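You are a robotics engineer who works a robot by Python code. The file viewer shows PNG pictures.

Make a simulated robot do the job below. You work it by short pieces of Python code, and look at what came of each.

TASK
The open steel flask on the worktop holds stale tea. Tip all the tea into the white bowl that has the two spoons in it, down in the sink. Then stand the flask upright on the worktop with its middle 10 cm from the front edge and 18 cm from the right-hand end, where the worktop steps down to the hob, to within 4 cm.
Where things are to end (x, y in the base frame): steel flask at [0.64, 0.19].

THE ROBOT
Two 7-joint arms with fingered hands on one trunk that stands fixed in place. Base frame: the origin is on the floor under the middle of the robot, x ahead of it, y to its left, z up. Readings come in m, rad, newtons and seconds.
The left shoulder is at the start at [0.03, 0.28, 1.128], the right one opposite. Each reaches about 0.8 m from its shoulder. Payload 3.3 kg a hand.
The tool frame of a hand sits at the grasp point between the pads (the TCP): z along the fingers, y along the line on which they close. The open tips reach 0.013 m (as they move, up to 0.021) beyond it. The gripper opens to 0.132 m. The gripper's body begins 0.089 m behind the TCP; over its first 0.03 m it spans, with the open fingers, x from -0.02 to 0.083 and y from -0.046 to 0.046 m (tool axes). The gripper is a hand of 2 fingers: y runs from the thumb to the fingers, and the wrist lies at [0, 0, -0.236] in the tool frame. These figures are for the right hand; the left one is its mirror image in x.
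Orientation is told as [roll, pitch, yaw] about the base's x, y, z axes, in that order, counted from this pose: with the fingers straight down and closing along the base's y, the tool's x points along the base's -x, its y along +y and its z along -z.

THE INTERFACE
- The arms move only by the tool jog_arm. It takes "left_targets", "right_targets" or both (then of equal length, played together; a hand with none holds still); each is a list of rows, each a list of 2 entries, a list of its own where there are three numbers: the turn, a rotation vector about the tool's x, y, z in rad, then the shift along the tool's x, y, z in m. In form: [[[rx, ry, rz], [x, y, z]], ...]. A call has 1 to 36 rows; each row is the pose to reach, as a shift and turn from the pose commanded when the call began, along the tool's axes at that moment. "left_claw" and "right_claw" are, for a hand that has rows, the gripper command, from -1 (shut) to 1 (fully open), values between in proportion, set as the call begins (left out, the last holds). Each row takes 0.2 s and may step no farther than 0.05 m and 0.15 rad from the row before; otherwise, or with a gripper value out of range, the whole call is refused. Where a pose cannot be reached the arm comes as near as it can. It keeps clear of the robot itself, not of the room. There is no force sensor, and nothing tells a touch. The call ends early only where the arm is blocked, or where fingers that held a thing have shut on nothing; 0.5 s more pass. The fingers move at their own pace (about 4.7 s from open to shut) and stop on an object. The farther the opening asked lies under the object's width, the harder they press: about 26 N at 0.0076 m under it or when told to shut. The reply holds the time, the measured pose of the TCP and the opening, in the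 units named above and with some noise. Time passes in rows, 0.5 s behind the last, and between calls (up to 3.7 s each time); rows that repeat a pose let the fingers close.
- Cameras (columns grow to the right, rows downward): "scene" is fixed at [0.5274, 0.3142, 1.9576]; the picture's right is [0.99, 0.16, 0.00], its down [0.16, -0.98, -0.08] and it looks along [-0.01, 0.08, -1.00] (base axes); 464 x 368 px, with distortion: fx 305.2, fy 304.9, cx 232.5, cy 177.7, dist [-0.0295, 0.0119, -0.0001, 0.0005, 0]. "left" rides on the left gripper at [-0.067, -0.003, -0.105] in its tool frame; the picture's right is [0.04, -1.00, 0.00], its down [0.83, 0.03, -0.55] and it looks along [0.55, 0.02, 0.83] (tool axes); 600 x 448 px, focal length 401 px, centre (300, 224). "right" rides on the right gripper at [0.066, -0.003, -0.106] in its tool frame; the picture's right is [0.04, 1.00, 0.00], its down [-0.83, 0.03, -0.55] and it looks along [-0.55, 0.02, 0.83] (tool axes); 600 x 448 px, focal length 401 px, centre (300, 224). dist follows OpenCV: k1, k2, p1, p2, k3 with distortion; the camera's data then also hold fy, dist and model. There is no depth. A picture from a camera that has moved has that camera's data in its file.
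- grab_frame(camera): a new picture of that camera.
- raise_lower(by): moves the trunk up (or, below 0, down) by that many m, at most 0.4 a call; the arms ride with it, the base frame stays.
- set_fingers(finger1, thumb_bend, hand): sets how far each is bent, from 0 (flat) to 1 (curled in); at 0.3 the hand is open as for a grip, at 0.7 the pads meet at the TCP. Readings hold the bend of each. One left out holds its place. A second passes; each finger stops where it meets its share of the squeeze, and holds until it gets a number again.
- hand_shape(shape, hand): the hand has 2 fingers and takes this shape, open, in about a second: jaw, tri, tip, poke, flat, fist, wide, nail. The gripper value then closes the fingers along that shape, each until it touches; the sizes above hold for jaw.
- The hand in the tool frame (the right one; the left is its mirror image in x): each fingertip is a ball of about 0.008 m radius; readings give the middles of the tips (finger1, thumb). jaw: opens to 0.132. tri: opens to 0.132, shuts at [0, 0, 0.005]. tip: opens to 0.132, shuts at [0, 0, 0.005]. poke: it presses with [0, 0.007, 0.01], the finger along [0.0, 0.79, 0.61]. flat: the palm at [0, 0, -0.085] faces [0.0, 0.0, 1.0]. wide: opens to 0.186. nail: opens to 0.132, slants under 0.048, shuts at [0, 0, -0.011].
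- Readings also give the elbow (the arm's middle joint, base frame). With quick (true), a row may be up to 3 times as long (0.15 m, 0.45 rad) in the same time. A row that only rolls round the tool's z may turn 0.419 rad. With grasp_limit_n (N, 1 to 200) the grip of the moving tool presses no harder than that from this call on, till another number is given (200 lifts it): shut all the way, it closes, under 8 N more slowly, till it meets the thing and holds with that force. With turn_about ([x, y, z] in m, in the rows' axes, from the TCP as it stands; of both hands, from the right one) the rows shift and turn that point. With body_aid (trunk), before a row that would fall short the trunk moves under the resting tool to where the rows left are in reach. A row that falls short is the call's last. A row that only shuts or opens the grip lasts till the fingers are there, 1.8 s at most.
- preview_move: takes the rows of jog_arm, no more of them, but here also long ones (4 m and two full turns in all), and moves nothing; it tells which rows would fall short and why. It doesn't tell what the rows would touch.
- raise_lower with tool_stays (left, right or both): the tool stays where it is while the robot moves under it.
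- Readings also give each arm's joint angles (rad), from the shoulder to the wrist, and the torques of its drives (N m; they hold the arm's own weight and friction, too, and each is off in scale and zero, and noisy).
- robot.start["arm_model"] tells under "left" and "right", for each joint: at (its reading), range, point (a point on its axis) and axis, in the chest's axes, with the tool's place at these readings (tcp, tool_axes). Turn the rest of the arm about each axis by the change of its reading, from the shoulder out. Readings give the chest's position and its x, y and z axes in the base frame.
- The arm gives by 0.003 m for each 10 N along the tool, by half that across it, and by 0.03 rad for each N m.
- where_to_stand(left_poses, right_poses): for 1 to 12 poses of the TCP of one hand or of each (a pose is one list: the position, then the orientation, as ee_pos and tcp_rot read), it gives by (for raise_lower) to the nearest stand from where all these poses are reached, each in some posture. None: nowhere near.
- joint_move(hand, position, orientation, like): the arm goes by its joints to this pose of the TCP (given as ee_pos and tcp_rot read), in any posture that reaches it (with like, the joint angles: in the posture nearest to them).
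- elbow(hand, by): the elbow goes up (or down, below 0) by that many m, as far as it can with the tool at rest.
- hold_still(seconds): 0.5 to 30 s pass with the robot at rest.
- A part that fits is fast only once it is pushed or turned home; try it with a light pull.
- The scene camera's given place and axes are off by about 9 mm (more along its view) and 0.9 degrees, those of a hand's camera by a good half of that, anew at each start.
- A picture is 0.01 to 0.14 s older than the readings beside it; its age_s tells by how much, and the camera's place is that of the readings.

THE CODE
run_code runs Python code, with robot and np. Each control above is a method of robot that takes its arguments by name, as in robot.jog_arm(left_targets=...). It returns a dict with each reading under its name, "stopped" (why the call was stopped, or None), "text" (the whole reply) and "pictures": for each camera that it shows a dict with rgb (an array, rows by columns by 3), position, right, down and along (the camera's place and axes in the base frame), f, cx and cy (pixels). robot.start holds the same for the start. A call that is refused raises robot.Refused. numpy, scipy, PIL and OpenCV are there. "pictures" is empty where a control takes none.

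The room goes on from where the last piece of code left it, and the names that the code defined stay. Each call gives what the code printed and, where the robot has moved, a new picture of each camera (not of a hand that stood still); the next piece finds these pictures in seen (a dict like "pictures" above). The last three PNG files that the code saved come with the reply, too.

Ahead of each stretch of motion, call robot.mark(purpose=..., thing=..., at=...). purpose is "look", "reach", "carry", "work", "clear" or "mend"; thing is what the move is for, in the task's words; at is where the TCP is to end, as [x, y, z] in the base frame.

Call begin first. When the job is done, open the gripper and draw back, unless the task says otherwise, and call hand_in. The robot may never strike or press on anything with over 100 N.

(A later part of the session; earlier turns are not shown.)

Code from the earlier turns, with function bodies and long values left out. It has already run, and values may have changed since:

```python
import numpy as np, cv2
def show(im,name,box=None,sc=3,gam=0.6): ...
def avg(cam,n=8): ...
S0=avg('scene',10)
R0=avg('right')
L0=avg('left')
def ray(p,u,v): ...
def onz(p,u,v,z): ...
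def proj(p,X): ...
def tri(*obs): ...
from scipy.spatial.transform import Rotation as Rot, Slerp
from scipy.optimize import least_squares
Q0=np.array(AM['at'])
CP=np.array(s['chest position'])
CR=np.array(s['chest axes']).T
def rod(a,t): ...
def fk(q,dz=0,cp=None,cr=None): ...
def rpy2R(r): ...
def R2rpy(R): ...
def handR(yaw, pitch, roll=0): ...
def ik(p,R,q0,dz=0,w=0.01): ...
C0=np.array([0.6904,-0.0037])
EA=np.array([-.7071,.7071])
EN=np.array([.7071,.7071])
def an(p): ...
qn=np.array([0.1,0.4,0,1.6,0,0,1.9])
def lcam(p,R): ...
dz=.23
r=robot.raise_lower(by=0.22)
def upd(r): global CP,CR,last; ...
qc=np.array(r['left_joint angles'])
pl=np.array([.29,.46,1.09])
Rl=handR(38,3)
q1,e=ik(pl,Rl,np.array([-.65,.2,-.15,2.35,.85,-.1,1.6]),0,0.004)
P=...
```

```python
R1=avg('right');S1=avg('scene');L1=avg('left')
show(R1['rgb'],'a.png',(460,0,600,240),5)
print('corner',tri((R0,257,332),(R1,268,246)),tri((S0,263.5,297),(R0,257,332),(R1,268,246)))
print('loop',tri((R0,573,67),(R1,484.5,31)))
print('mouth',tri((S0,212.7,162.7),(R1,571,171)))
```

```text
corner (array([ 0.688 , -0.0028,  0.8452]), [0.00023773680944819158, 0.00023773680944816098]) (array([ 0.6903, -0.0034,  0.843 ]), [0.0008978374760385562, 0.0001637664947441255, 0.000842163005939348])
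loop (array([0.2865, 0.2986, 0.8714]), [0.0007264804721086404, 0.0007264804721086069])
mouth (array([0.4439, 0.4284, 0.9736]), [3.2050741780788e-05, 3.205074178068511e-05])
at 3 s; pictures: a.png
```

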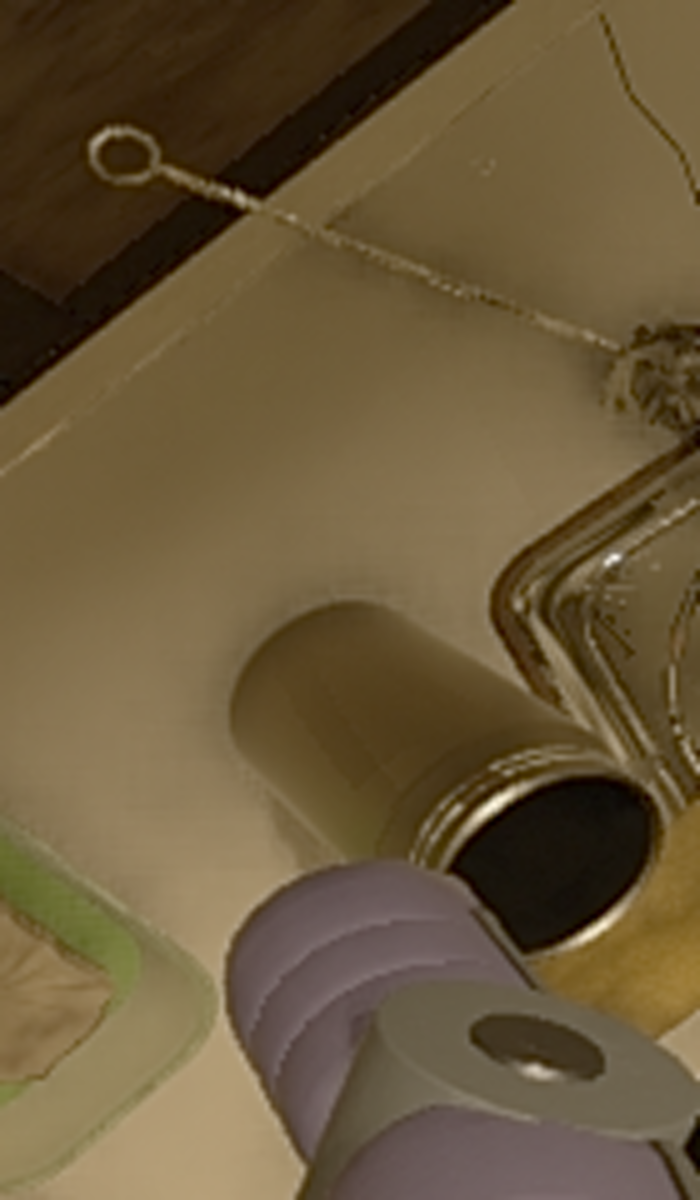

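```python
pl=np.array([.29,.46,1.07]);Rl=handR(41,4)
q1,e=ik(pl,Rl,np.array([-.65,.2,-.15,2.35,.85,-.1,1.6]),0,0.004);print(q1,e)
fl=lambda v:[float(x) for x in v]
robot.mark(purpose='reach',thing='steel flask',at=[0.444,0.428,0.91])
r=robot.joint_move(hand='left',position=fl(pl),orientation=fl(R2rpy(Rl)),like=fl(q1))
print(r['text']);upd(r)
```

```text
[-0.6576  0.0825 -0.189   2.2927  0.9189 -0.0648  1.4928] 5.890088110455091e-06
time_s: 8.7
left_ee_pos: [0.2905, 0.4593, 1.0693]
left_tcp_rot: [-0.012, -1.498, 0.728]
left_width: 0.132
left_shape: jaw
left_bend: [0.3, 0.3]
left_fingertips: [[0.0005, 0.0737, 0.0048], [0.0002, -0.0746, 0.0052]]
left_joint angles: [-0.667, 0.075, -0.19, 2.313, 0.915, -0.07, 1.478]
left_joint torques: [-1.34, 0.72, 0.4, 4.71, -0.21, 0.81, 0.05]
left_elbow: [-0.1374, 0.2958, 1.1013]
right_ee_pos: [0.28, 0.046, 1.3743]
right_tcp_rot: [-0.003, 0.001, 0.003]
right_width: 0.1317
right_shape: jaw
right_bend: [0.3, 0.3]
right_fingertips: [[-0.0002, 0.0741, 0.0049], [0.0003, -0.0736, 0.0047]]
right_joint angles: [2.716, -0.363, -2.463, 1.012, 1.054, 1.583, -2.904]
right_joint torques: [8.03, 8.06, -0.04, -5.41, -0.01, -0.02, -0.02]
right_elbow: [0.15, -0.1596, 1.5817]
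trunk travel left (down, up): [-0.63, 0.131]
chest position: [0.0026, 0.0023, 1.348]
chest axes: [[1.0, 0.0, -0.0043], [0.0, 1.0, -0.0013], [0.0043, 0.0013, 1.0]]
at 9 s; pictures: scene, left
```

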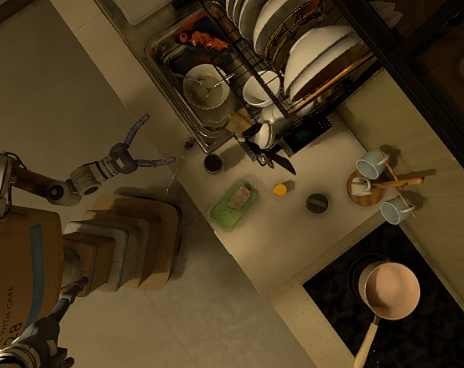

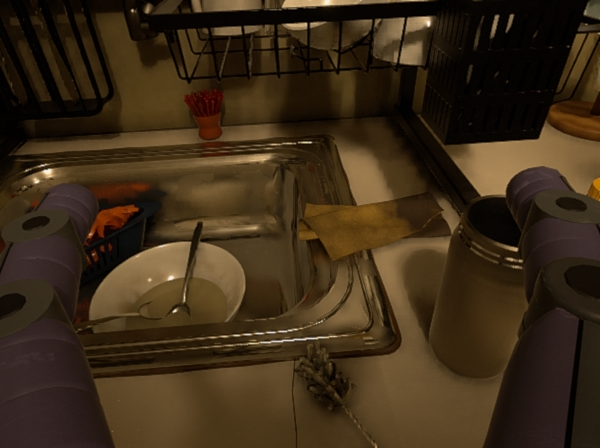

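```python
L2=avg('left',10);S2=avg('scene',10)
show(L2['rgb'],'a.png',None,2.5,0.55)
show(L2['rgb'],'b.png',(400,170,560,400),5,0.55)
show(L2['rgb'],'c.png',(50,170,330,390),5,0.55)
print({k:v for k,v in L2.items() if k!='rgb'})
```

```text
{'position': array([0.2165, 0.3912, 1.1443]), 'right': array([ 0.6534, -0.7559, -0.0401]), 'down': array([-0.4849, -0.3772, -0.789 ]), 'along': array([ 0.5814,  0.535 , -0.6131]), 'f': 400.6, 'cx': 300.0, 'cy': 224.0, 'age_s': 0.018}
at 9 s; pictures: a.png, b.png, c.png
```

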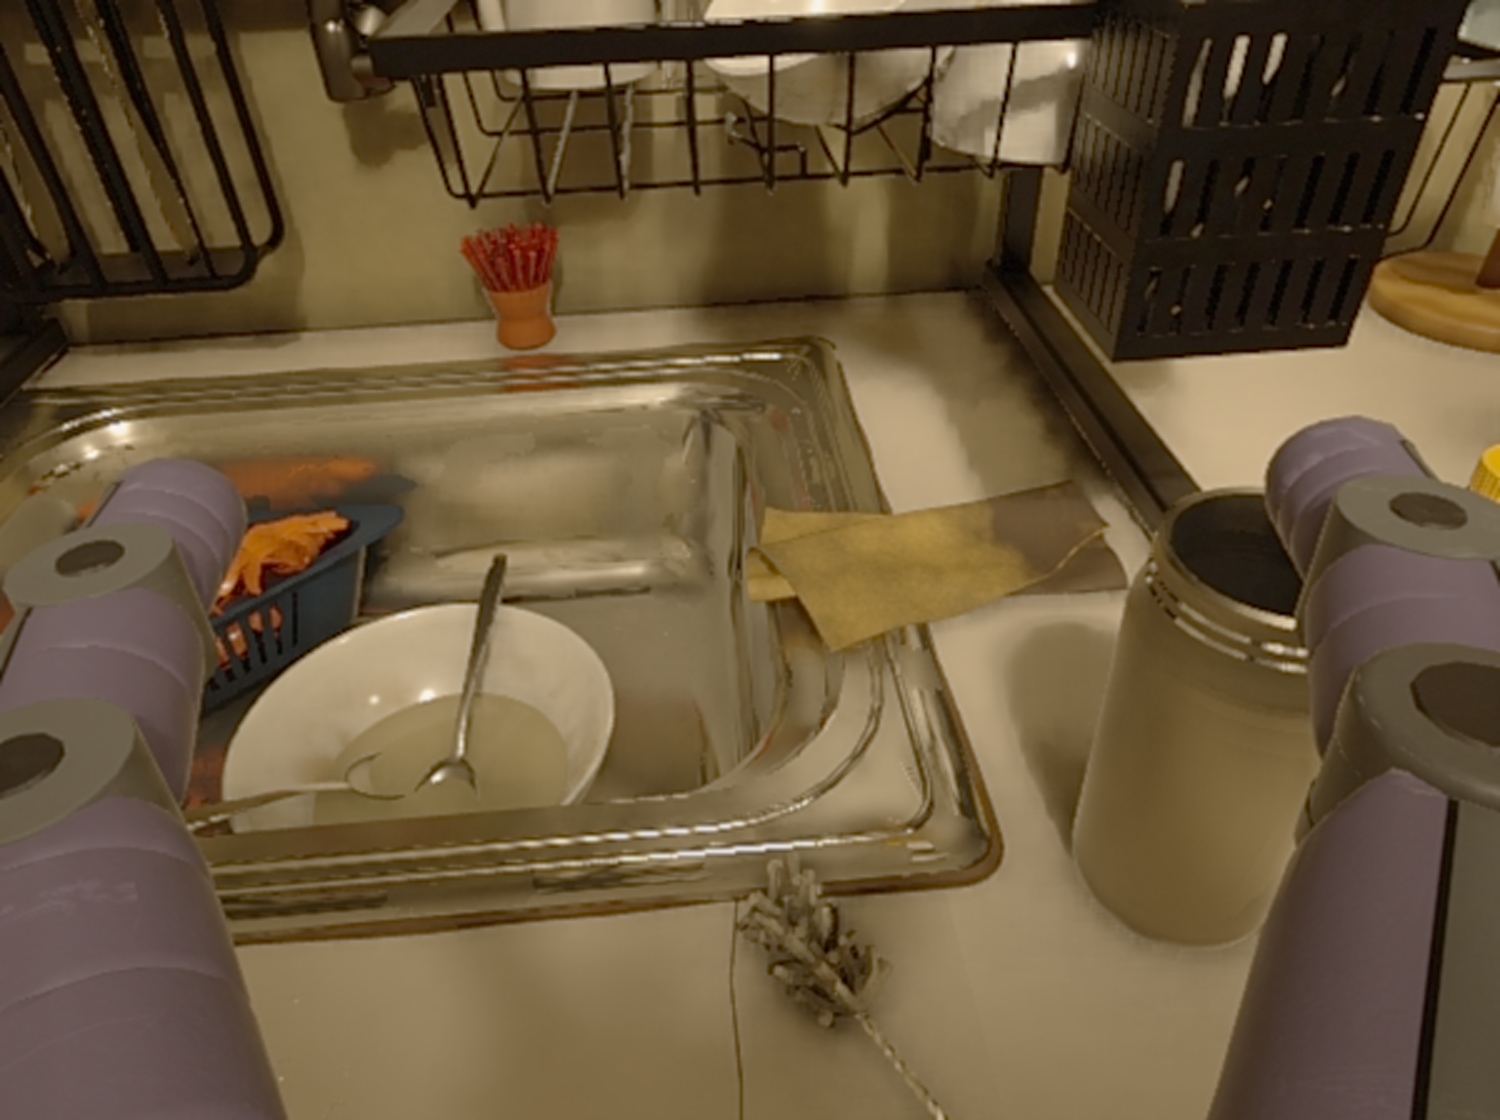

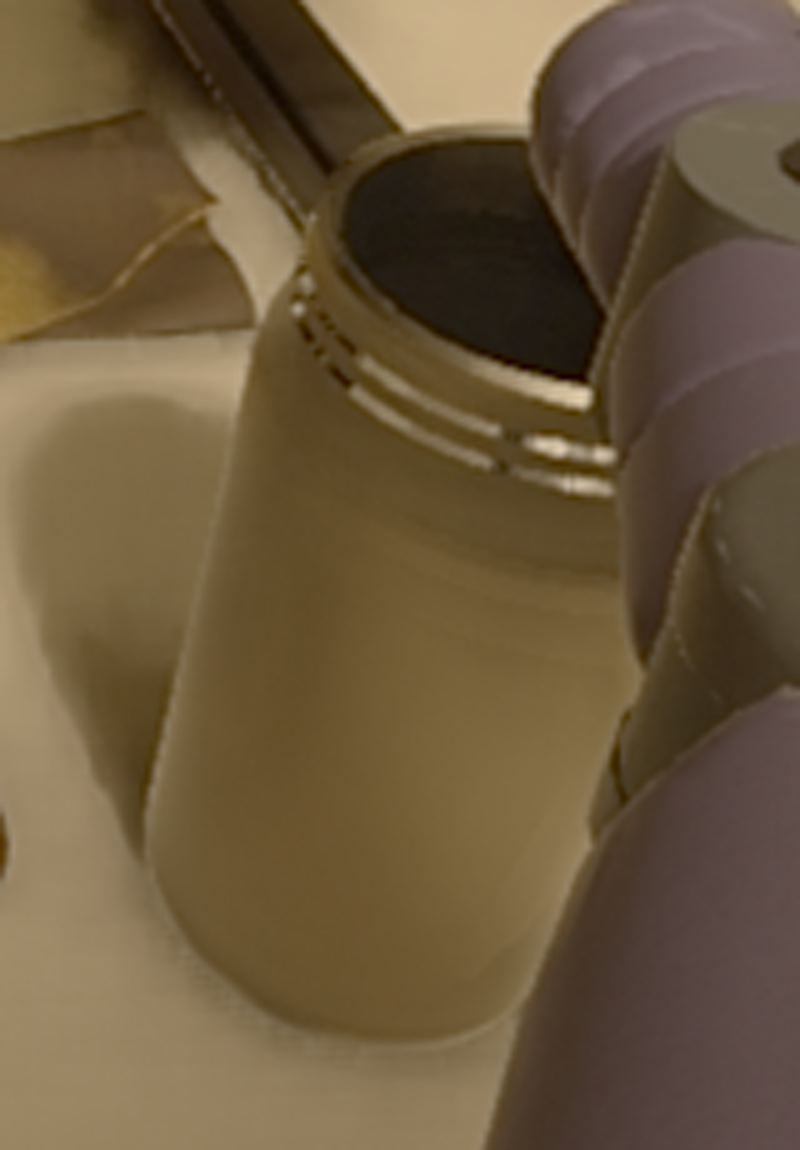

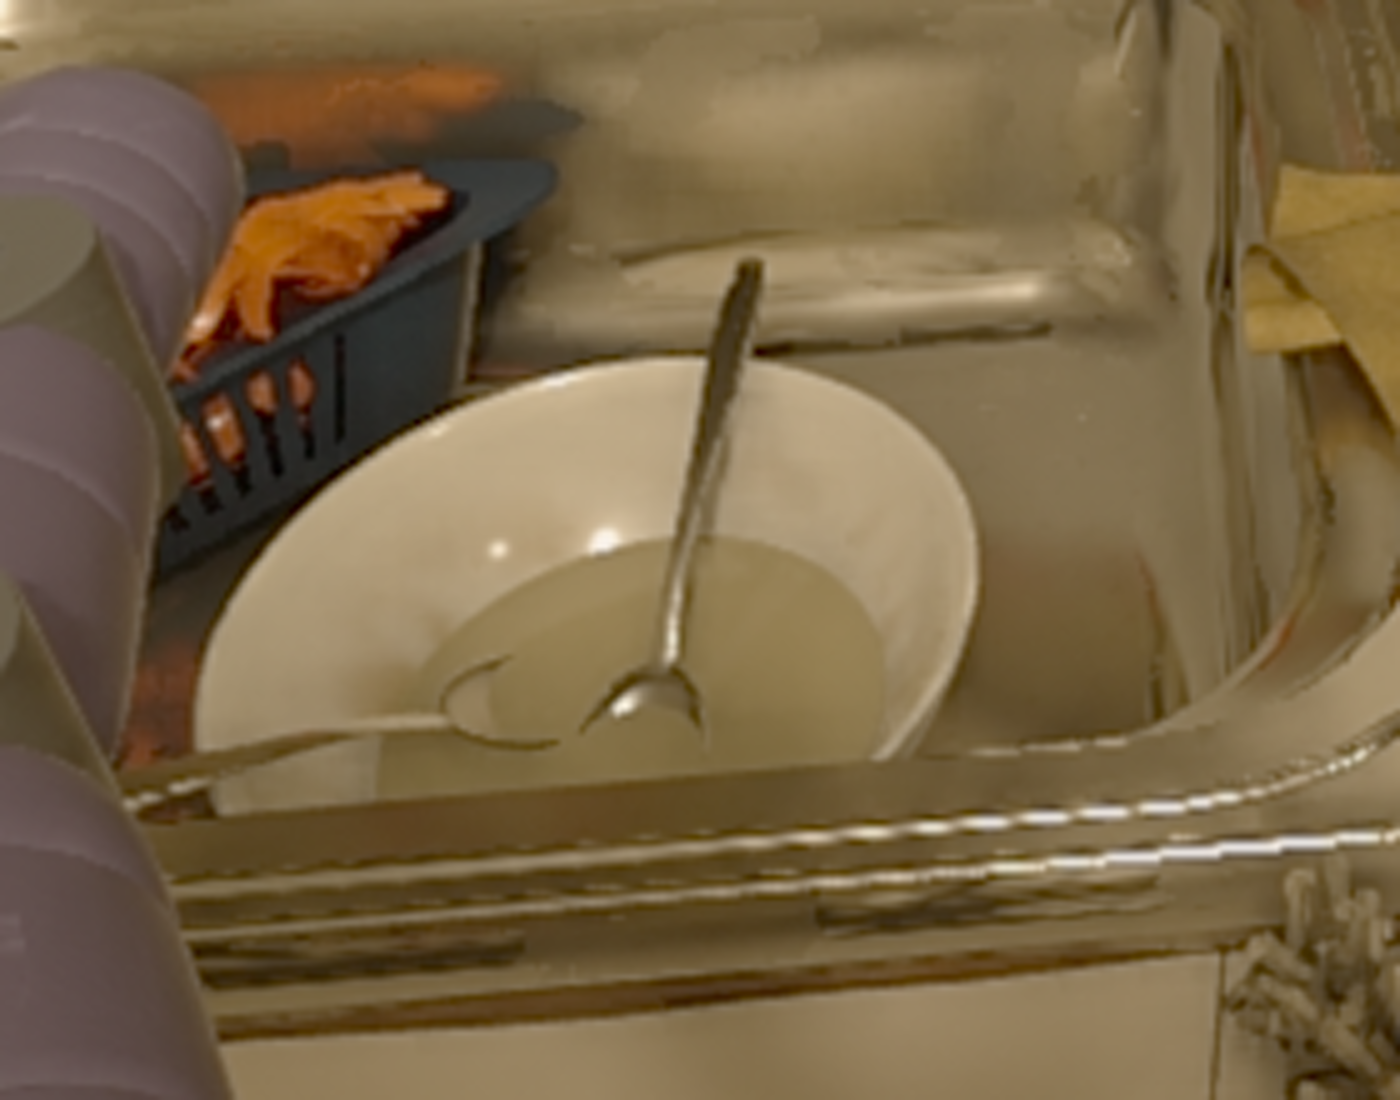

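```python
def cv(pts,x0,y0,sc): return [(x0+(u+.5)/sc-.5,y0+(v+.5)/sc-.5) for u,v in pts]
def fitc(obs,x0,z=None):
    def f(x):
        zz=x[3] if z is None else z
        return [np.linalg.norm(onz(p,u,v,zz)[:2]-x[:2])-x[2] for p,ps in obs for u,v in ps]
    r=least_squares(f,x0 if z is None else x0[:3]);return r.x,np.abs(r.fun).max()
bL=cv([(195,720),(215,635),(280,540),(380,455),(480,398),(600,362),(680,355),(800,368),(900,415),(960,485),(980,570),(965,650),(920,725)],50,170,5)
bS=cv([(262,530),(290,430),(360,372),(450,349),(540,375),(610,440),(636,530),(610,620),(540,685),(440,713),(350,685),(285,615)],150,20,8)
print('bowl rim',fitc([(L2,bL),(S0,bS)],[.35,.76,.09,.76]))
wL=cv([(420,670),(480,600),(570,555),(650,538),(760,545),(840,590),(882,660),(880,730)],50,170,5)
wS=cv([(470,445),(550,485),(580,560),(560,635),(470,685),(380,655),(335,570),(370,480)],150,20,8)
print('water',fitc([(L2,wL),(S0,wS)],[.35,.76,.06,.72]))
mL=cv([(342,220),(365,172),(430,142),(510,140),(360,270),(420,325),(500,362),(580,380)],400,170,5)
mR=cv([(452,865),(490,815),(550,782),(610,776),(650,810),(645,870),(600,925),(535,950)],460,0,5)
mS=cv([(276,345),(297,295),(345,277),(395,297),(416,345),(395,394),(345,414),(297,394)],170,120,8)
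print('mouth in',fitc([(L2,mL),(R1,mR),(S0,mS)],[.444,.428,.028,.97]))
print('mouth in LR',fitc([(L2,mL),(R1,mR)],[.444,.428,.028,.97]))
print('mouth in LS',fitc([(L2,mL),(S0,mS)],[.444,.428,.028,.97]))
fL=cv([(148,860),(175,930),(230,985),(300,1028),(380,1044),(460,1036),(515,1010)],400,170,5)
fR=cv([(232,730),(238,680),(280,628),(340,600),(390,607)],460,0,5)
for z in(.84,.845,.85): print('base',z,fitc([(L2,fL)],[.444,.428,.034,0],z),fitc([(R1,fR)],[.444,.428,.034,0],z))
print('spoon end',tri((L2,*cv([(750,260)],50,170,5)[0]),(S0,*cv([(678,432)],150,20,8)[0])))
X=tri((L2,372/2.5,40/2.5),(S0,*cv([(482,318)],150,20,8)[0]));print('basket top corner',X,an(X[0]))
X=tri((L2,835/2.5,650/2.5),(S0,*cv([(603,860)],150,20,8)[0]));print('cloth corner',X,an(X[0]))
X=tri((L2,992/2.5,872/2.5),(S0,*cv([(290,268)],170,120,8)[0]),(R1,*cv([(493,595)],460,0,5)[0]));print('sink corner',X,an(X[0]))
for u,v in((470,205),(1060,170),(1115,360),(1345,345),(250,285)):
    o,d=ray(L2,u/2.5,v/2.5)
    print((u,v),[ (an(o+d*((n-an(o)[1])/(d[:2]@EN)))).round(3) for n in(.25,.3,.35)])
for u,v in((200,838),(580,803),(770,740)): print('inner rim',onz(L2,u/2.5,v/2.5,.845),an(onz(L2,u/2.5,v/2.5,.845)))
print('spoon2 end',onz(S0,173,74,.78))
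```

```text
bowl rim (array([0.3539, 0.7439, 0.0926, 0.7888]), np.float64(0.006613991227335178))
water (array([0.3538, 0.7431, 0.0635, 0.7489]), np.float64(0.004038083280262908))
mouth in (array([0.4445, 0.4219, 0.0273, 0.9888]), np.float64(0.007630200386102719))
mouth in LR (array([0.439 , 0.4158, 0.0279, 0.9946]), np.float64(0.00600943243242864))
mouth in LS (array([0.4459, 0.4253, 0.0265, 0.9904]), np.float64(0.002510567323069004))
base 0.84 (array([0.4653, 0.4281, 0.0329]), np.float64(0.0004110097844187144)) (array([0.4473, 0.4279, 0.0311]), np.float64(0.0003384260493406767))
base 0.845 (array([0.4612, 0.4275, 0.0324]), np.float64(0.00040425645829320067)) (array([0.4455, 0.4249, 0.0309]), np.float64(0.0003357845280231378))
base 0.85 (array([0.4572, 0.4269, 0.0318]), np.float64(0.00039750125193782626)) (array([0.4436, 0.4219, 0.0307]), np.float64(0.0003331425029568201))
spoon end (array([0.4559, 0.8075, 0.8028]), [0.001378222040222802, 0.0013782220402230021])
basket top corner (array([0.3983, 0.7155, 1.0865]), [0.0050630899344564035, 0.005063089934456489]) [0.7151 0.302  1.0865]
cloth corner (array([0.4586, 0.574 , 0.8631]), [0.003810097208823642, 0.003810097208823739]) [0.5724 0.2445 0.8631]
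sink corner (array([0.4076, 0.4679, 0.8555]), [0.00372346294288847, 0.0066104351329769285, 0.006710644603708764]) [0.5334 0.1336 0.8555]
(470, 205) [array([0.68 , 0.25 , 1.048]), array([0.69 , 0.3  , 1.033]), array([0.701, 0.35 , 1.017])]
(1060, 170) [array([0.501, 0.25 , 1.047]), array([0.483, 0.3  , 1.032]), array([0.464, 0.35 , 1.016])]
(1115, 360) [array([0.472, 0.25 , 0.982]), array([0.449, 0.3  , 0.955]), array([0.426, 0.35 , 0.929])]
(1345, 345) [array([0.391, 0.25 , 0.981]), array([0.354, 0.3  , 0.955]), array([0.318, 0.35 , 0.928])]
(250, 285) [array([0.751, 0.25 , 1.028]), array([0.773, 0.3  , 1.009]), array([0.796, 0.35 , 0.99 ])]
inner rim [0.249  0.7036 0.845 ] [0.8122 0.188  0.845 ]
inner rim [0.3489 0.6057 0.845 ] [0.6724 0.1894 0.845 ]
inner rim [0.4174 0.5703 0.845 ] [0.5989 0.2128 0.845 ]
spoon2 end [0.2119 0.7781 0.78  ]
at 9 s; pictures: none, as the robot has not moved
```

```python
cmd=(pl.copy(),Rl.copy())
def rows_of(poses,c=None):
    p0,R0_=cmd if c is None else c
    return [[fl(Rot.from_matrix(R0_.T@R).as_rotvec()),fl(R0_.T@(np.array(p)-p0))] for p,R in poses]
def steps(poses):
    pp=[cmd]+list(poses)
    return max(np.linalg.norm(np.array(b[0])-a[0]) for a,b in zip(pp,pp[1:])),max(Rot.from_matrix(a[1].T@b[1]).magnitude() for a,b in zip(pp,pp[1:]))
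def ease(n): t=np.arange(1,n+1)/n; return 0.5-0.5*np.cos(np.pi*t)
def brief(r):
    print('stopped',r['stopped'])
    for k in('time_s','left_ee_pos','left_tcp_rot','left_width','left_bend','left_fingertips','left_joint angles','left_joint torques','left_elbow','chest position'): print(k,r.get(k))
def go(poses,**kw):
    global cmd
    r=robot.jog_arm(left_targets=rows_of(poses),**kw); upd(r)
    cmd=(np.array(poses[-1][0],float),poses[-1][1]); brief(r)
    print('err',(np.array(r['left_ee_pos'])-cmd[0]).round(4),Rot.from_matrix(cmd[1].T@rpy2R(r['left_tcp_rot'])).as_rotvec().round(3))
    return r
GY,GP=15,20
Rg=handR(GY,GP);pg=np.array([.448,.425,.92]);pp=pg-0.085*Rg[:,2]
poses=[(pl+(pp-pl)*t,handR(41+(GY-41)*t,4+(GP-4)*t)) for t in ease(8)]
print(steps(poses));pv=robot.preview_move(left_targets=rows_of(poses));print(pv['text'])
```

```text
(np.float64(0.02980234370660955), 0.10194302254844344)
every row is in reach
left fingertips at the last pose, as now bent (base frame): [[0.356, 0.477, 0.947], [0.395, 0.333, 0.947]]
at 9 s; pictures: scene
```

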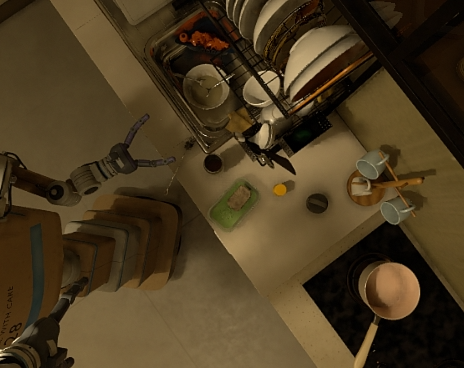

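```python
robot.mark(purpose='reach',thing='steel flask',at=fl(pg))
r=go(poses)
L3=avg('left',10);S3=avg('scene',10)
show(L3['rgb'],'a.png',None,2.5,0.55)
show(S3['rgb'],'b.png',(130,110,260,220),8,0.55)
```

```text
stopped None
time_s 10.8
left_ee_pos [0.3708, 0.404, 0.9498]
left_tcp_rot [-0.012, -1.222, 0.277]
left_width 0.132
left_bend [0.3, 0.3]
left_fingertips [[0.0005, 0.0737, 0.0048], [0.0002, -0.0746, 0.0052]]
left_joint angles [-0.536, 0.389, -0.187, 1.988, 0.508, -0.302, 1.888]
left_joint torques [0.79, 3.17, 1.86, 4.55, 0.35, 0.84, 0.01]
left_elbow [-0.0968, 0.3868, 1.1043]
chest position [0.0017, 0.0037, 1.3475]
err [-0.     -0.0003  0.0007] [-0.002 -0.    -0.005]
at 11 s; pictures: scene, left, a.png, b.png
```

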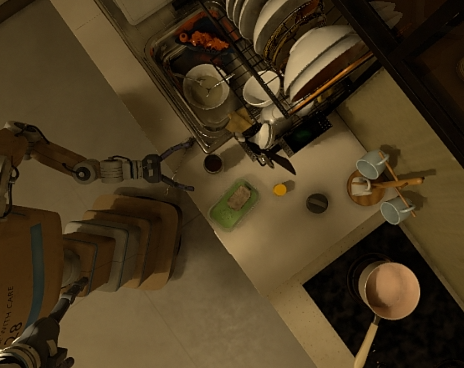

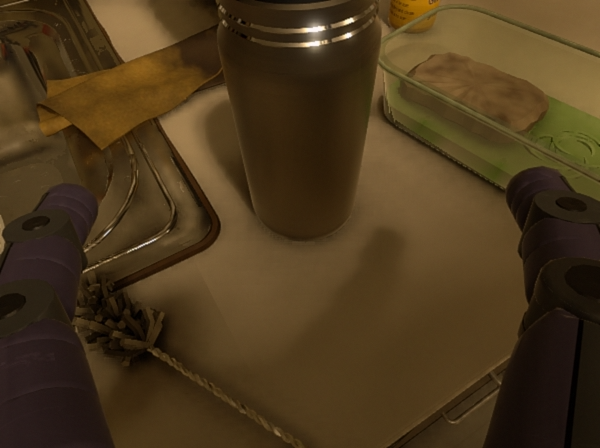

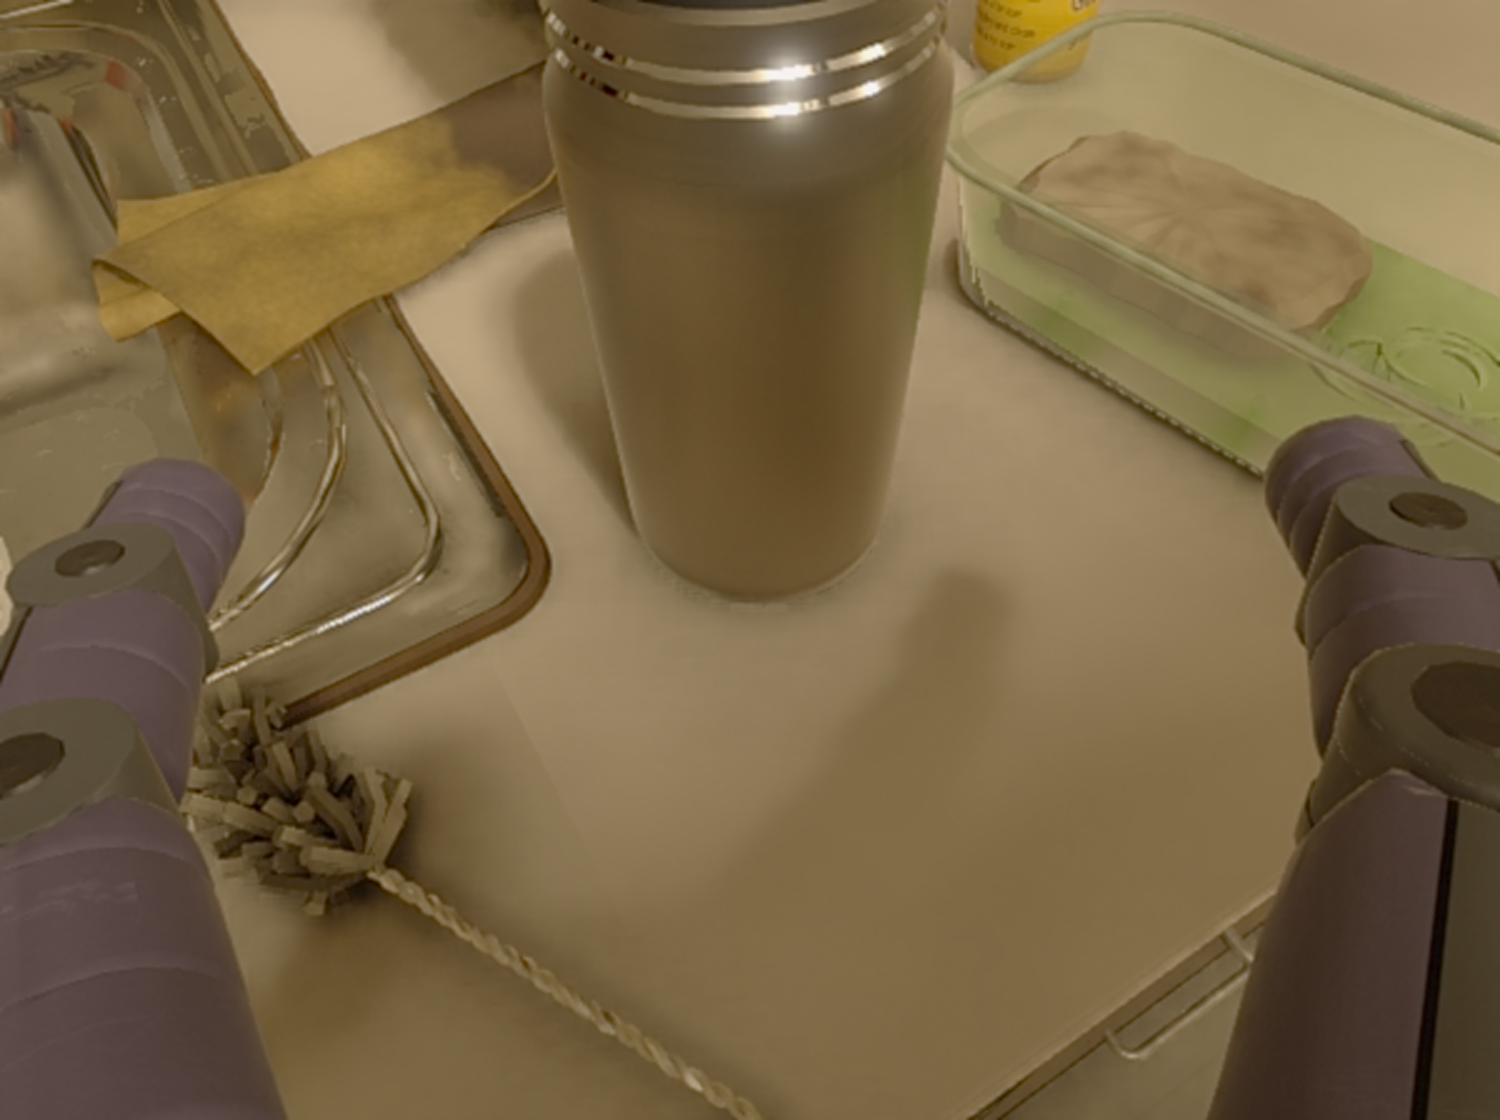

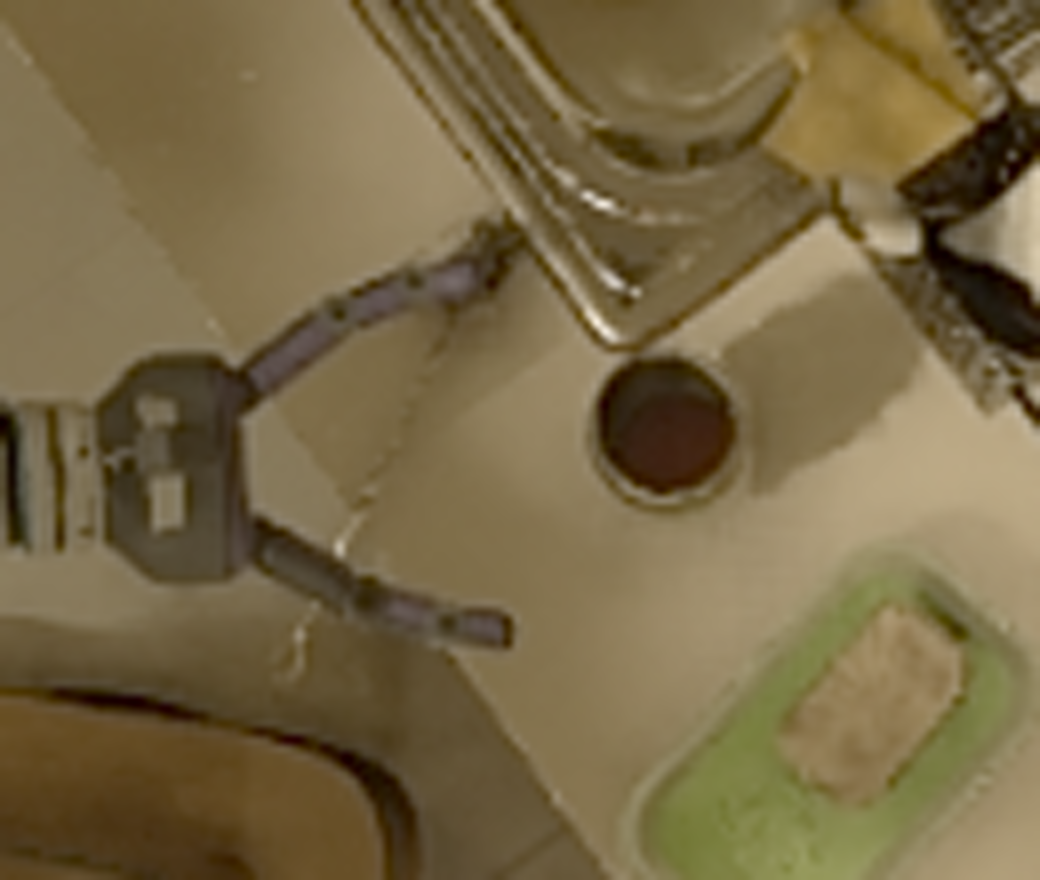

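```python
def adj(p,d):
    B=np.stack([p['right'],p['down'],p['along']],1);q=dict(p)
    q['position']=p['position']+B@d[:3];B2=B@Rot.from_rotvec(d[3:]).as_matrix()
    q['right'],q['down'],q['along']=B2.T;return q
c25=lambda pts:cv(pts,0,0,2.5)
V={'S':(S0,0),'L2':(L2,1),'L3':(L3,1),'L0':(L0,1),'L1':(L1,1),'R0':(R0,2),'R1':(R1,2)}
PTS={'corner':{'S':(263.5,297),'R0':(257,332),'R1':(268,246)},
 'loop':{'S':(165.8,191.8),'R0':(573,67),'R1':(484.4,30.6)},
 'spoon':{'L2':cv([(750,260)],50,170,5)[0],'S':cv([(678,432)],150,20,8)[0]},
 'cloth1':{'L2':c25([(835,650)])[0],'L3':c25([(254,375)])[0],'S':cv([(603,860)],150,20,8)[0]},
 'cloth2':{'L2':c25([(766,508)])[0],'L3':c25([(117,200)])[0]},
 'cloth3':{'L2':c25([(750,601)])[0],'L3':c25([(115,341)])[0]},
 'brushneck':{'L2':c25([(860,1013)])[0],'L3':c25([(375,872)])[0],'R1':cv([(622,348)],460,0,5)[0]},
 'basket':{'L2':c25([(372,40)])[0],'S':cv([(482,318)],150,20,8)[0]}}
fL3=c25([(640,540),(670,572),(715,594),(760,600),(810,590),(850,566),(876,535)])
silL3=c25([(558,180),(592,330),(622,480),(940,190),(915,340),(890,480)])
silL2=cv([(240,400),(195,620),(155,790)],400,170,5)
edge={'R0':cv([(700,540),(1000,335)],0,0,2),'L3':c25([(975,1110),(1265,893)]),'S':cv([(20,425),(330,850)],170,120,8)}
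names=list(PTS)
X0=[tri(*[(V[c][0],*uv) for c,uv in PTS[n].items()])[0] for n in names]
R3=rpy2R(last['left_tcp_rot']);p3=np.array(last['left_ee_pos'])
tipsW=[p3+R3@np.array(t) for t in last['left_fingertips']]
print('tips in L3',proj(L3,np.array(tipsW))*2.5,'in S',(proj(S0,np.array(tipsW))+.5-[130,110])*8)
def res(x):
    D=x[:18].reshape(3,6);C={k:adj(p,D[i]) for k,(p,i) in V.items()}
    fx,fy,rb,rm,zc,zt,bx,by,br,bz,rs,n0,th=x[18:31];Xs=x[31:].reshape(-1,3)
    o=list(D[0]/[.006,.006,.01,.01,.01,.01])+list(D[1]/([.003]*3+[.006]*3))+list(D[2]/([.003]*3+[.006]*3))
    for n,X in zip(names,Xs):
        for c,uv in PTS[n].items(): o+=list((proj(C[c],X)[0]-uv)/(0.7 if c=='S' else 1.5))
    o.append((Xs[0][2]-zc)/.001)
    def circ(c,ps,cx,cy,r,z,sg): return [(np.linalg.norm(onz(C[c],u,v,z)[:2]-[cx,cy])-r)/sg for u,v in ps]
    for c,ps in(('L2',fL),('L3',fL3),('R1',fR)): o+=circ(c,ps,fx,fy,rb,zc+.002,.002)
    for c,ps in(('L2',mL),('S',mS),('R1',mR),('L3',c25([(740,8)]))): o+=circ(c,ps,fx,fy,rm,zt,.002)
    for c,ps in(('L2',bL),('S',bS)): o+=circ(c,ps,bx,by,br,bz,.003)
    for c,ps in(('L2',silL2),('L3',silL3)):
        for u,v in ps:
            a,d=ray(C[c],u,v);d2=d[:2]/np.linalg.norm(d[:2]);w=np.array([fx,fy])-a[:2];o.append((abs(w[0]*d2[1]-w[1]*d2[0])-rs)/.001)
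    for c,ps in edge.items():
        for u,v in ps: o.append((onz(C[c],u,v,zc)[:2]@[np.cos(th),np.sin(th)]-n0)/.003)
    o+=list((proj(C['S'],tipsW[1])[0]-cv([(495,630)],130,110,8)[0])/0.7)
    return np.array(o)
x0=np.r_[np.zeros(18),[.448,.425,.032,.027,.85,.99,.354,.744,.093,.79,.033,.4856,np.pi/4],np.ravel(X0)]
sol=least_squares(res,x0,loss='soft_l1');x=sol.x
D=x[:18].reshape(3,6);print(D);print(dict(zip('fx fy rb rm zc zt bx by br bz rs n0 th'.split(),x[18:31].round(4).tolist())));print(dict(zip(names,x[31:].reshape(-1,3).round(4).tolist())));print(np.sqrt(np.mean(sol.fun**2)),np.abs(sol.fun).max())
print('sd',np.sqrt(np.diag(np.linalg.inv(sol.jac.T@sol.jac)))[18:31])
print('tips in L3 adj',proj(adj(L3,D[1]),np.array(tipsW))*2.5)
```

```text
tips in L3 [[ 177.366   546.2665]
 [1337.229   502.3939]] in S [[480.6649 288.4719]
 [515.4757 640.0063]]
[[ 0.0019  0.0007  0.0102 -0.0033  0.0052 -0.0005]
 [ 0.0008  0.0011  0.0008  0.0011  0.0031 -0.0025]
 [ 0.0007  0.0043  0.0001 -0.0087  0.0009  0.004 ]]
{'fx': 0.4533, 'fy': 0.4241, 'rb': 0.0304, 'rm': 0.0271, 'zc': 0.853, 'zt': 0.9855, 'bx': 0.3601, 'by': 0.741, 'br': 0.0916, 'bz': 0.7868, 'rs': 0.0325, 'n0': 0.4854, 'th': 0.7935}
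{'corner': [0.6954, -0.0015, 0.8528], 'loop': [0.2968, 0.3074, 0.864], 'spoon': [0.4616, 0.8058, 0.7984], 'cloth1': [0.4655, 0.5735, 0.8557], 'cloth2': [0.528, 0.6617, 0.8574], 'cloth3': [0.4697, 0.6227, 0.8547], 'brushneck': [0.343, 0.4713, 0.8616], 'basket': [0.4029, 0.7125, 1.0835]}
0.41756717831887386 1.4566588330214532
sd [0.002  0.002  0.0011 0.0005 0.0039 0.003  0.0028 0.0054 0.0013 0.0064
 0.0005 0.0024 0.0127]
tips in L3 adj [[ 163.4017  537.2609]
 [1330.2682  495.995 ]]
at 11 s; pictures: none, as the robot has not moved
```

```python
FX,FY,ZC,ZT=.4533,.4241,.853,.9855
pg=np.array([FX,FY,.921])-0.003*Rg[:,2]
poses=[(pp+(pg-pp)*t,Rg) for t in ease(6)]
robot.mark(purpose='reach',thing='steel flask',at=fl(pg))
r=go(poses,left_claw=0.3)
L4=avg('left',6);S4=avg('scene',10)
show(L4['rgb'],'a.png',None,2,0.55)
show(S4['rgb'],'b.png',(150,110,280,220),8,0.55)
```

```text
stopped None
time_s 12.4
left_ee_pos [0.4519, 0.4228, 0.923]
left_tcp_rot [-0.014, -1.222, 0.278]
left_width 0.0828
left_bend [0.45, 0.45]
left_fingertips [[0.0004, 0.0497, 0.0054], [-0.0002, -0.0502, 0.0048]]
left_joint angles [-0.246, 0.391, -0.197, 1.679, 0.4, -0.293, 1.981]
left_joint torques [3.74, 4.94, 2.43, 4.66, 0.41, 0.63, 0.04]
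left_elbow [-0.0183, 0.3882, 1.0803]
chest position [0.0033, 0.0018, 1.3483]
err [ 0.0013 -0.0006  0.001 ] [-0.001 -0.    -0.006]
at 12 s; pictures: scene, left, a.png, b.png
```

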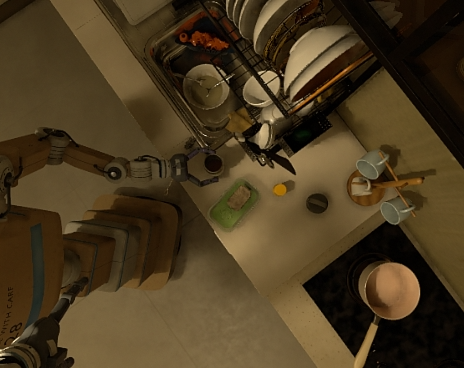

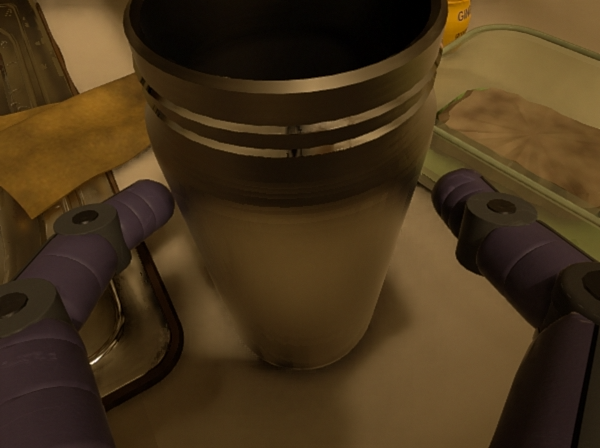

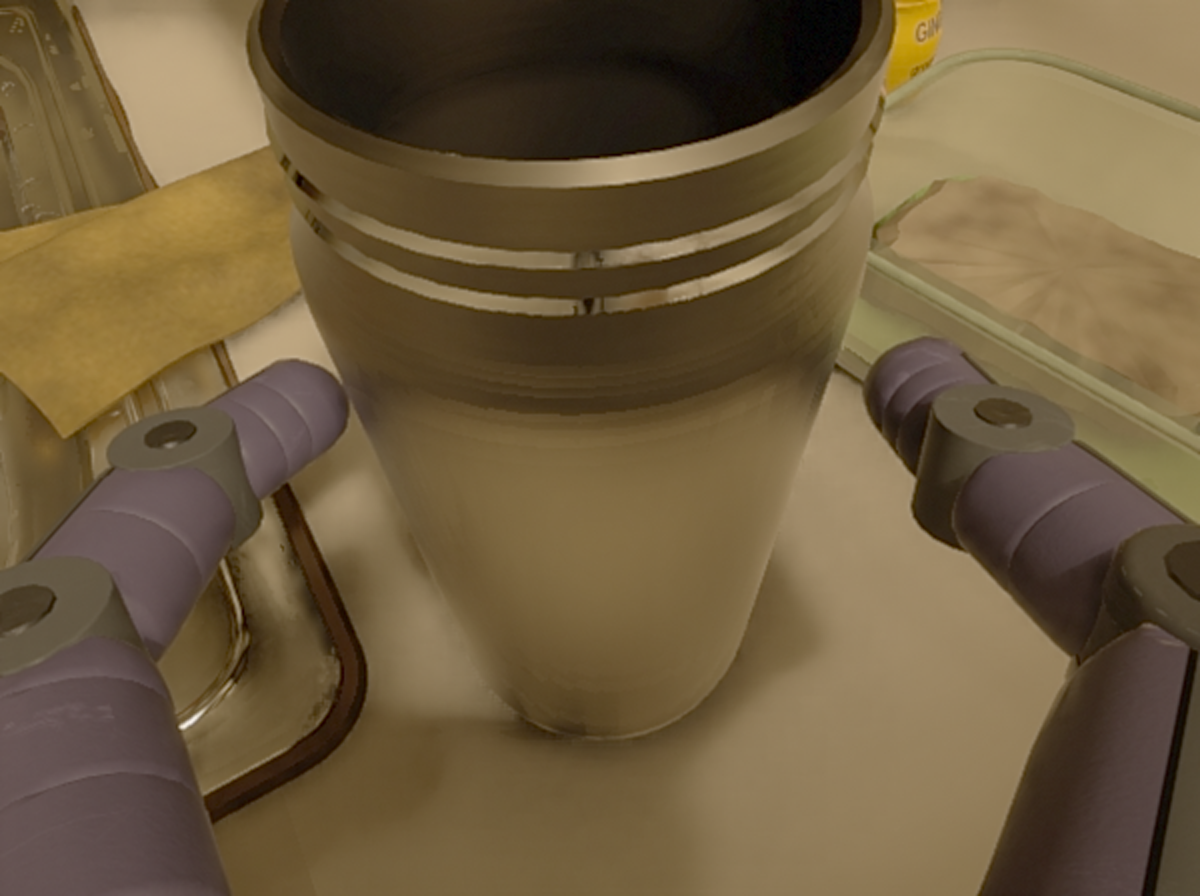

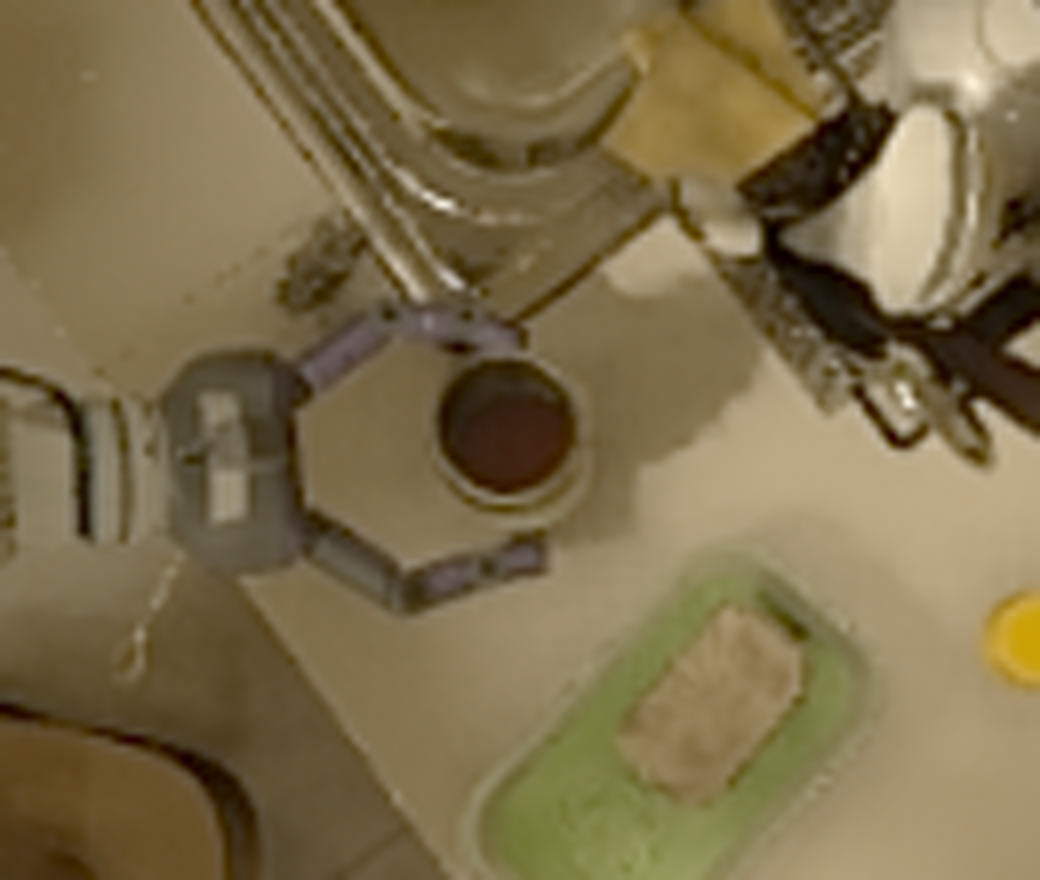

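```python
C4=adj(L4,D[1])
m4=cv([(279,30),(295,80),(350,120),(440,150),(540,160),(660,151),(760,122),(825,80),(858,25)],0,0,2)
sil4=cv([(303,290),(380,465),(430,572),(862,280),(815,420),(770,560)],0,0,2)
f4=cv([(520,710),(560,732),(610,740),(660,728),(710,692)],0,0,2)
def fitflask(C,m,sil,x0):
    def f(x):
        o=[(np.linalg.norm(onz(C,u,v,x[2])[:2]-x[:2])-x[3]) for u,v in m]
        for u,v in sil:
            a,d=ray(C,u,v);d2=d[:2]/np.linalg.norm(d[:2]);w=x[:2]-a[:2];o.append(abs(w[0]*d2[1]-w[1]*d2[0])-.0325)
        return o
    r=least_squares(f,x0);return r.x,np.abs(r.fun).max()
ff,e=fitflask(C4,m4,sil4,[FX,FY,ZT,.027]);print(ff,e)
print(fitc([(C4,f4)],[FX,FY,.03,0],ZC+.002))
R4=rpy2R(last['left_tcp_rot']);p4=np.array(last['left_ee_pos'])
print('flask in tool',R4.T@(np.r_[ff[:2],p4[2]]-p4))
print('tips',proj(C4,np.array([p4+R4@np.array(t) for t in last['left_fingertips']]))*2)
# radius free, both left views
C3=adj(L3,D[1])
def f(x):
    o=[]
    for C,sil in((C3,silL3),(C4,sil4)):
        for u,v in sil:
            a,d=ray(C,u,v);d2=d[:2]/np.linalg.norm(d[:2]);w=x[:2]-a[:2];o.append(abs(w[0]*d2[1]-w[1]*d2[0])-x[2])
    return o
rr=least_squares(f,[FX,FY,.0325]);print(rr.x,rr.fun)
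```

```text
[0.4526 0.4225 0.9855 0.0266] 0.0007652212671726416
(array([0.4521, 0.4224, 0.0292]), np.float64(9.983488731914181e-05))
flask in tool [-0.0002 -0.0005  0.0006]
tips [[286.5683 411.3772]
 [905.9582 388.9361]]
[0.4524 0.4233 0.0324] [ 0.0009  0.0003  0.0003  0.0004 -0.0004 -0.0019 -0.0004 -0.0004 -0.0009
  0.0013  0.0007  0.0001]
at 12 s; pictures: none, as the robot has not moved
```

```python
pg2=pg-0.0025*Rg[:,2]
robot.mark(purpose='reach',thing='steel flask',at=fl(pg2))
r=go([(pg2,Rg)]*5,left_claw=-1)
L5=avg('left',6);S5=avg('scene',10)
show(L5['rgb'],'a.png',None,2,0.55)
show(S5['rgb'],'b.png',(180,135,250,195),14,0.45)
print(robot.grab_frame(camera='left')['text'])
```

```text
stopped None
time_s 13.9
left_ee_pos [0.451, 0.4232, 0.9244]
left_tcp_rot [-0.014, -1.22, 0.277]
left_width 0.0591
left_bend [0.54, 0.5]
left_fingertips [[-0.0005, 0.0354, 0.004], [-0.0008, -0.041, 0.0042]]
left_joint angles [-0.255, 0.393, -0.195, 1.691, 0.4, -0.297, 1.981]
left_joint torques [3.81, 4.08, 2.33, 4.62, 0.54, 0.83, 0.02]
left_elbow [-0.0213, 0.3876, 1.0817]
chest position [0.0035, 0.0019, 1.3483]
err [0.0027 0.0004 0.0015] [-0.     0.002 -0.005]
taken
at 14 s; pictures: scene, left, a.png, b.png
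```

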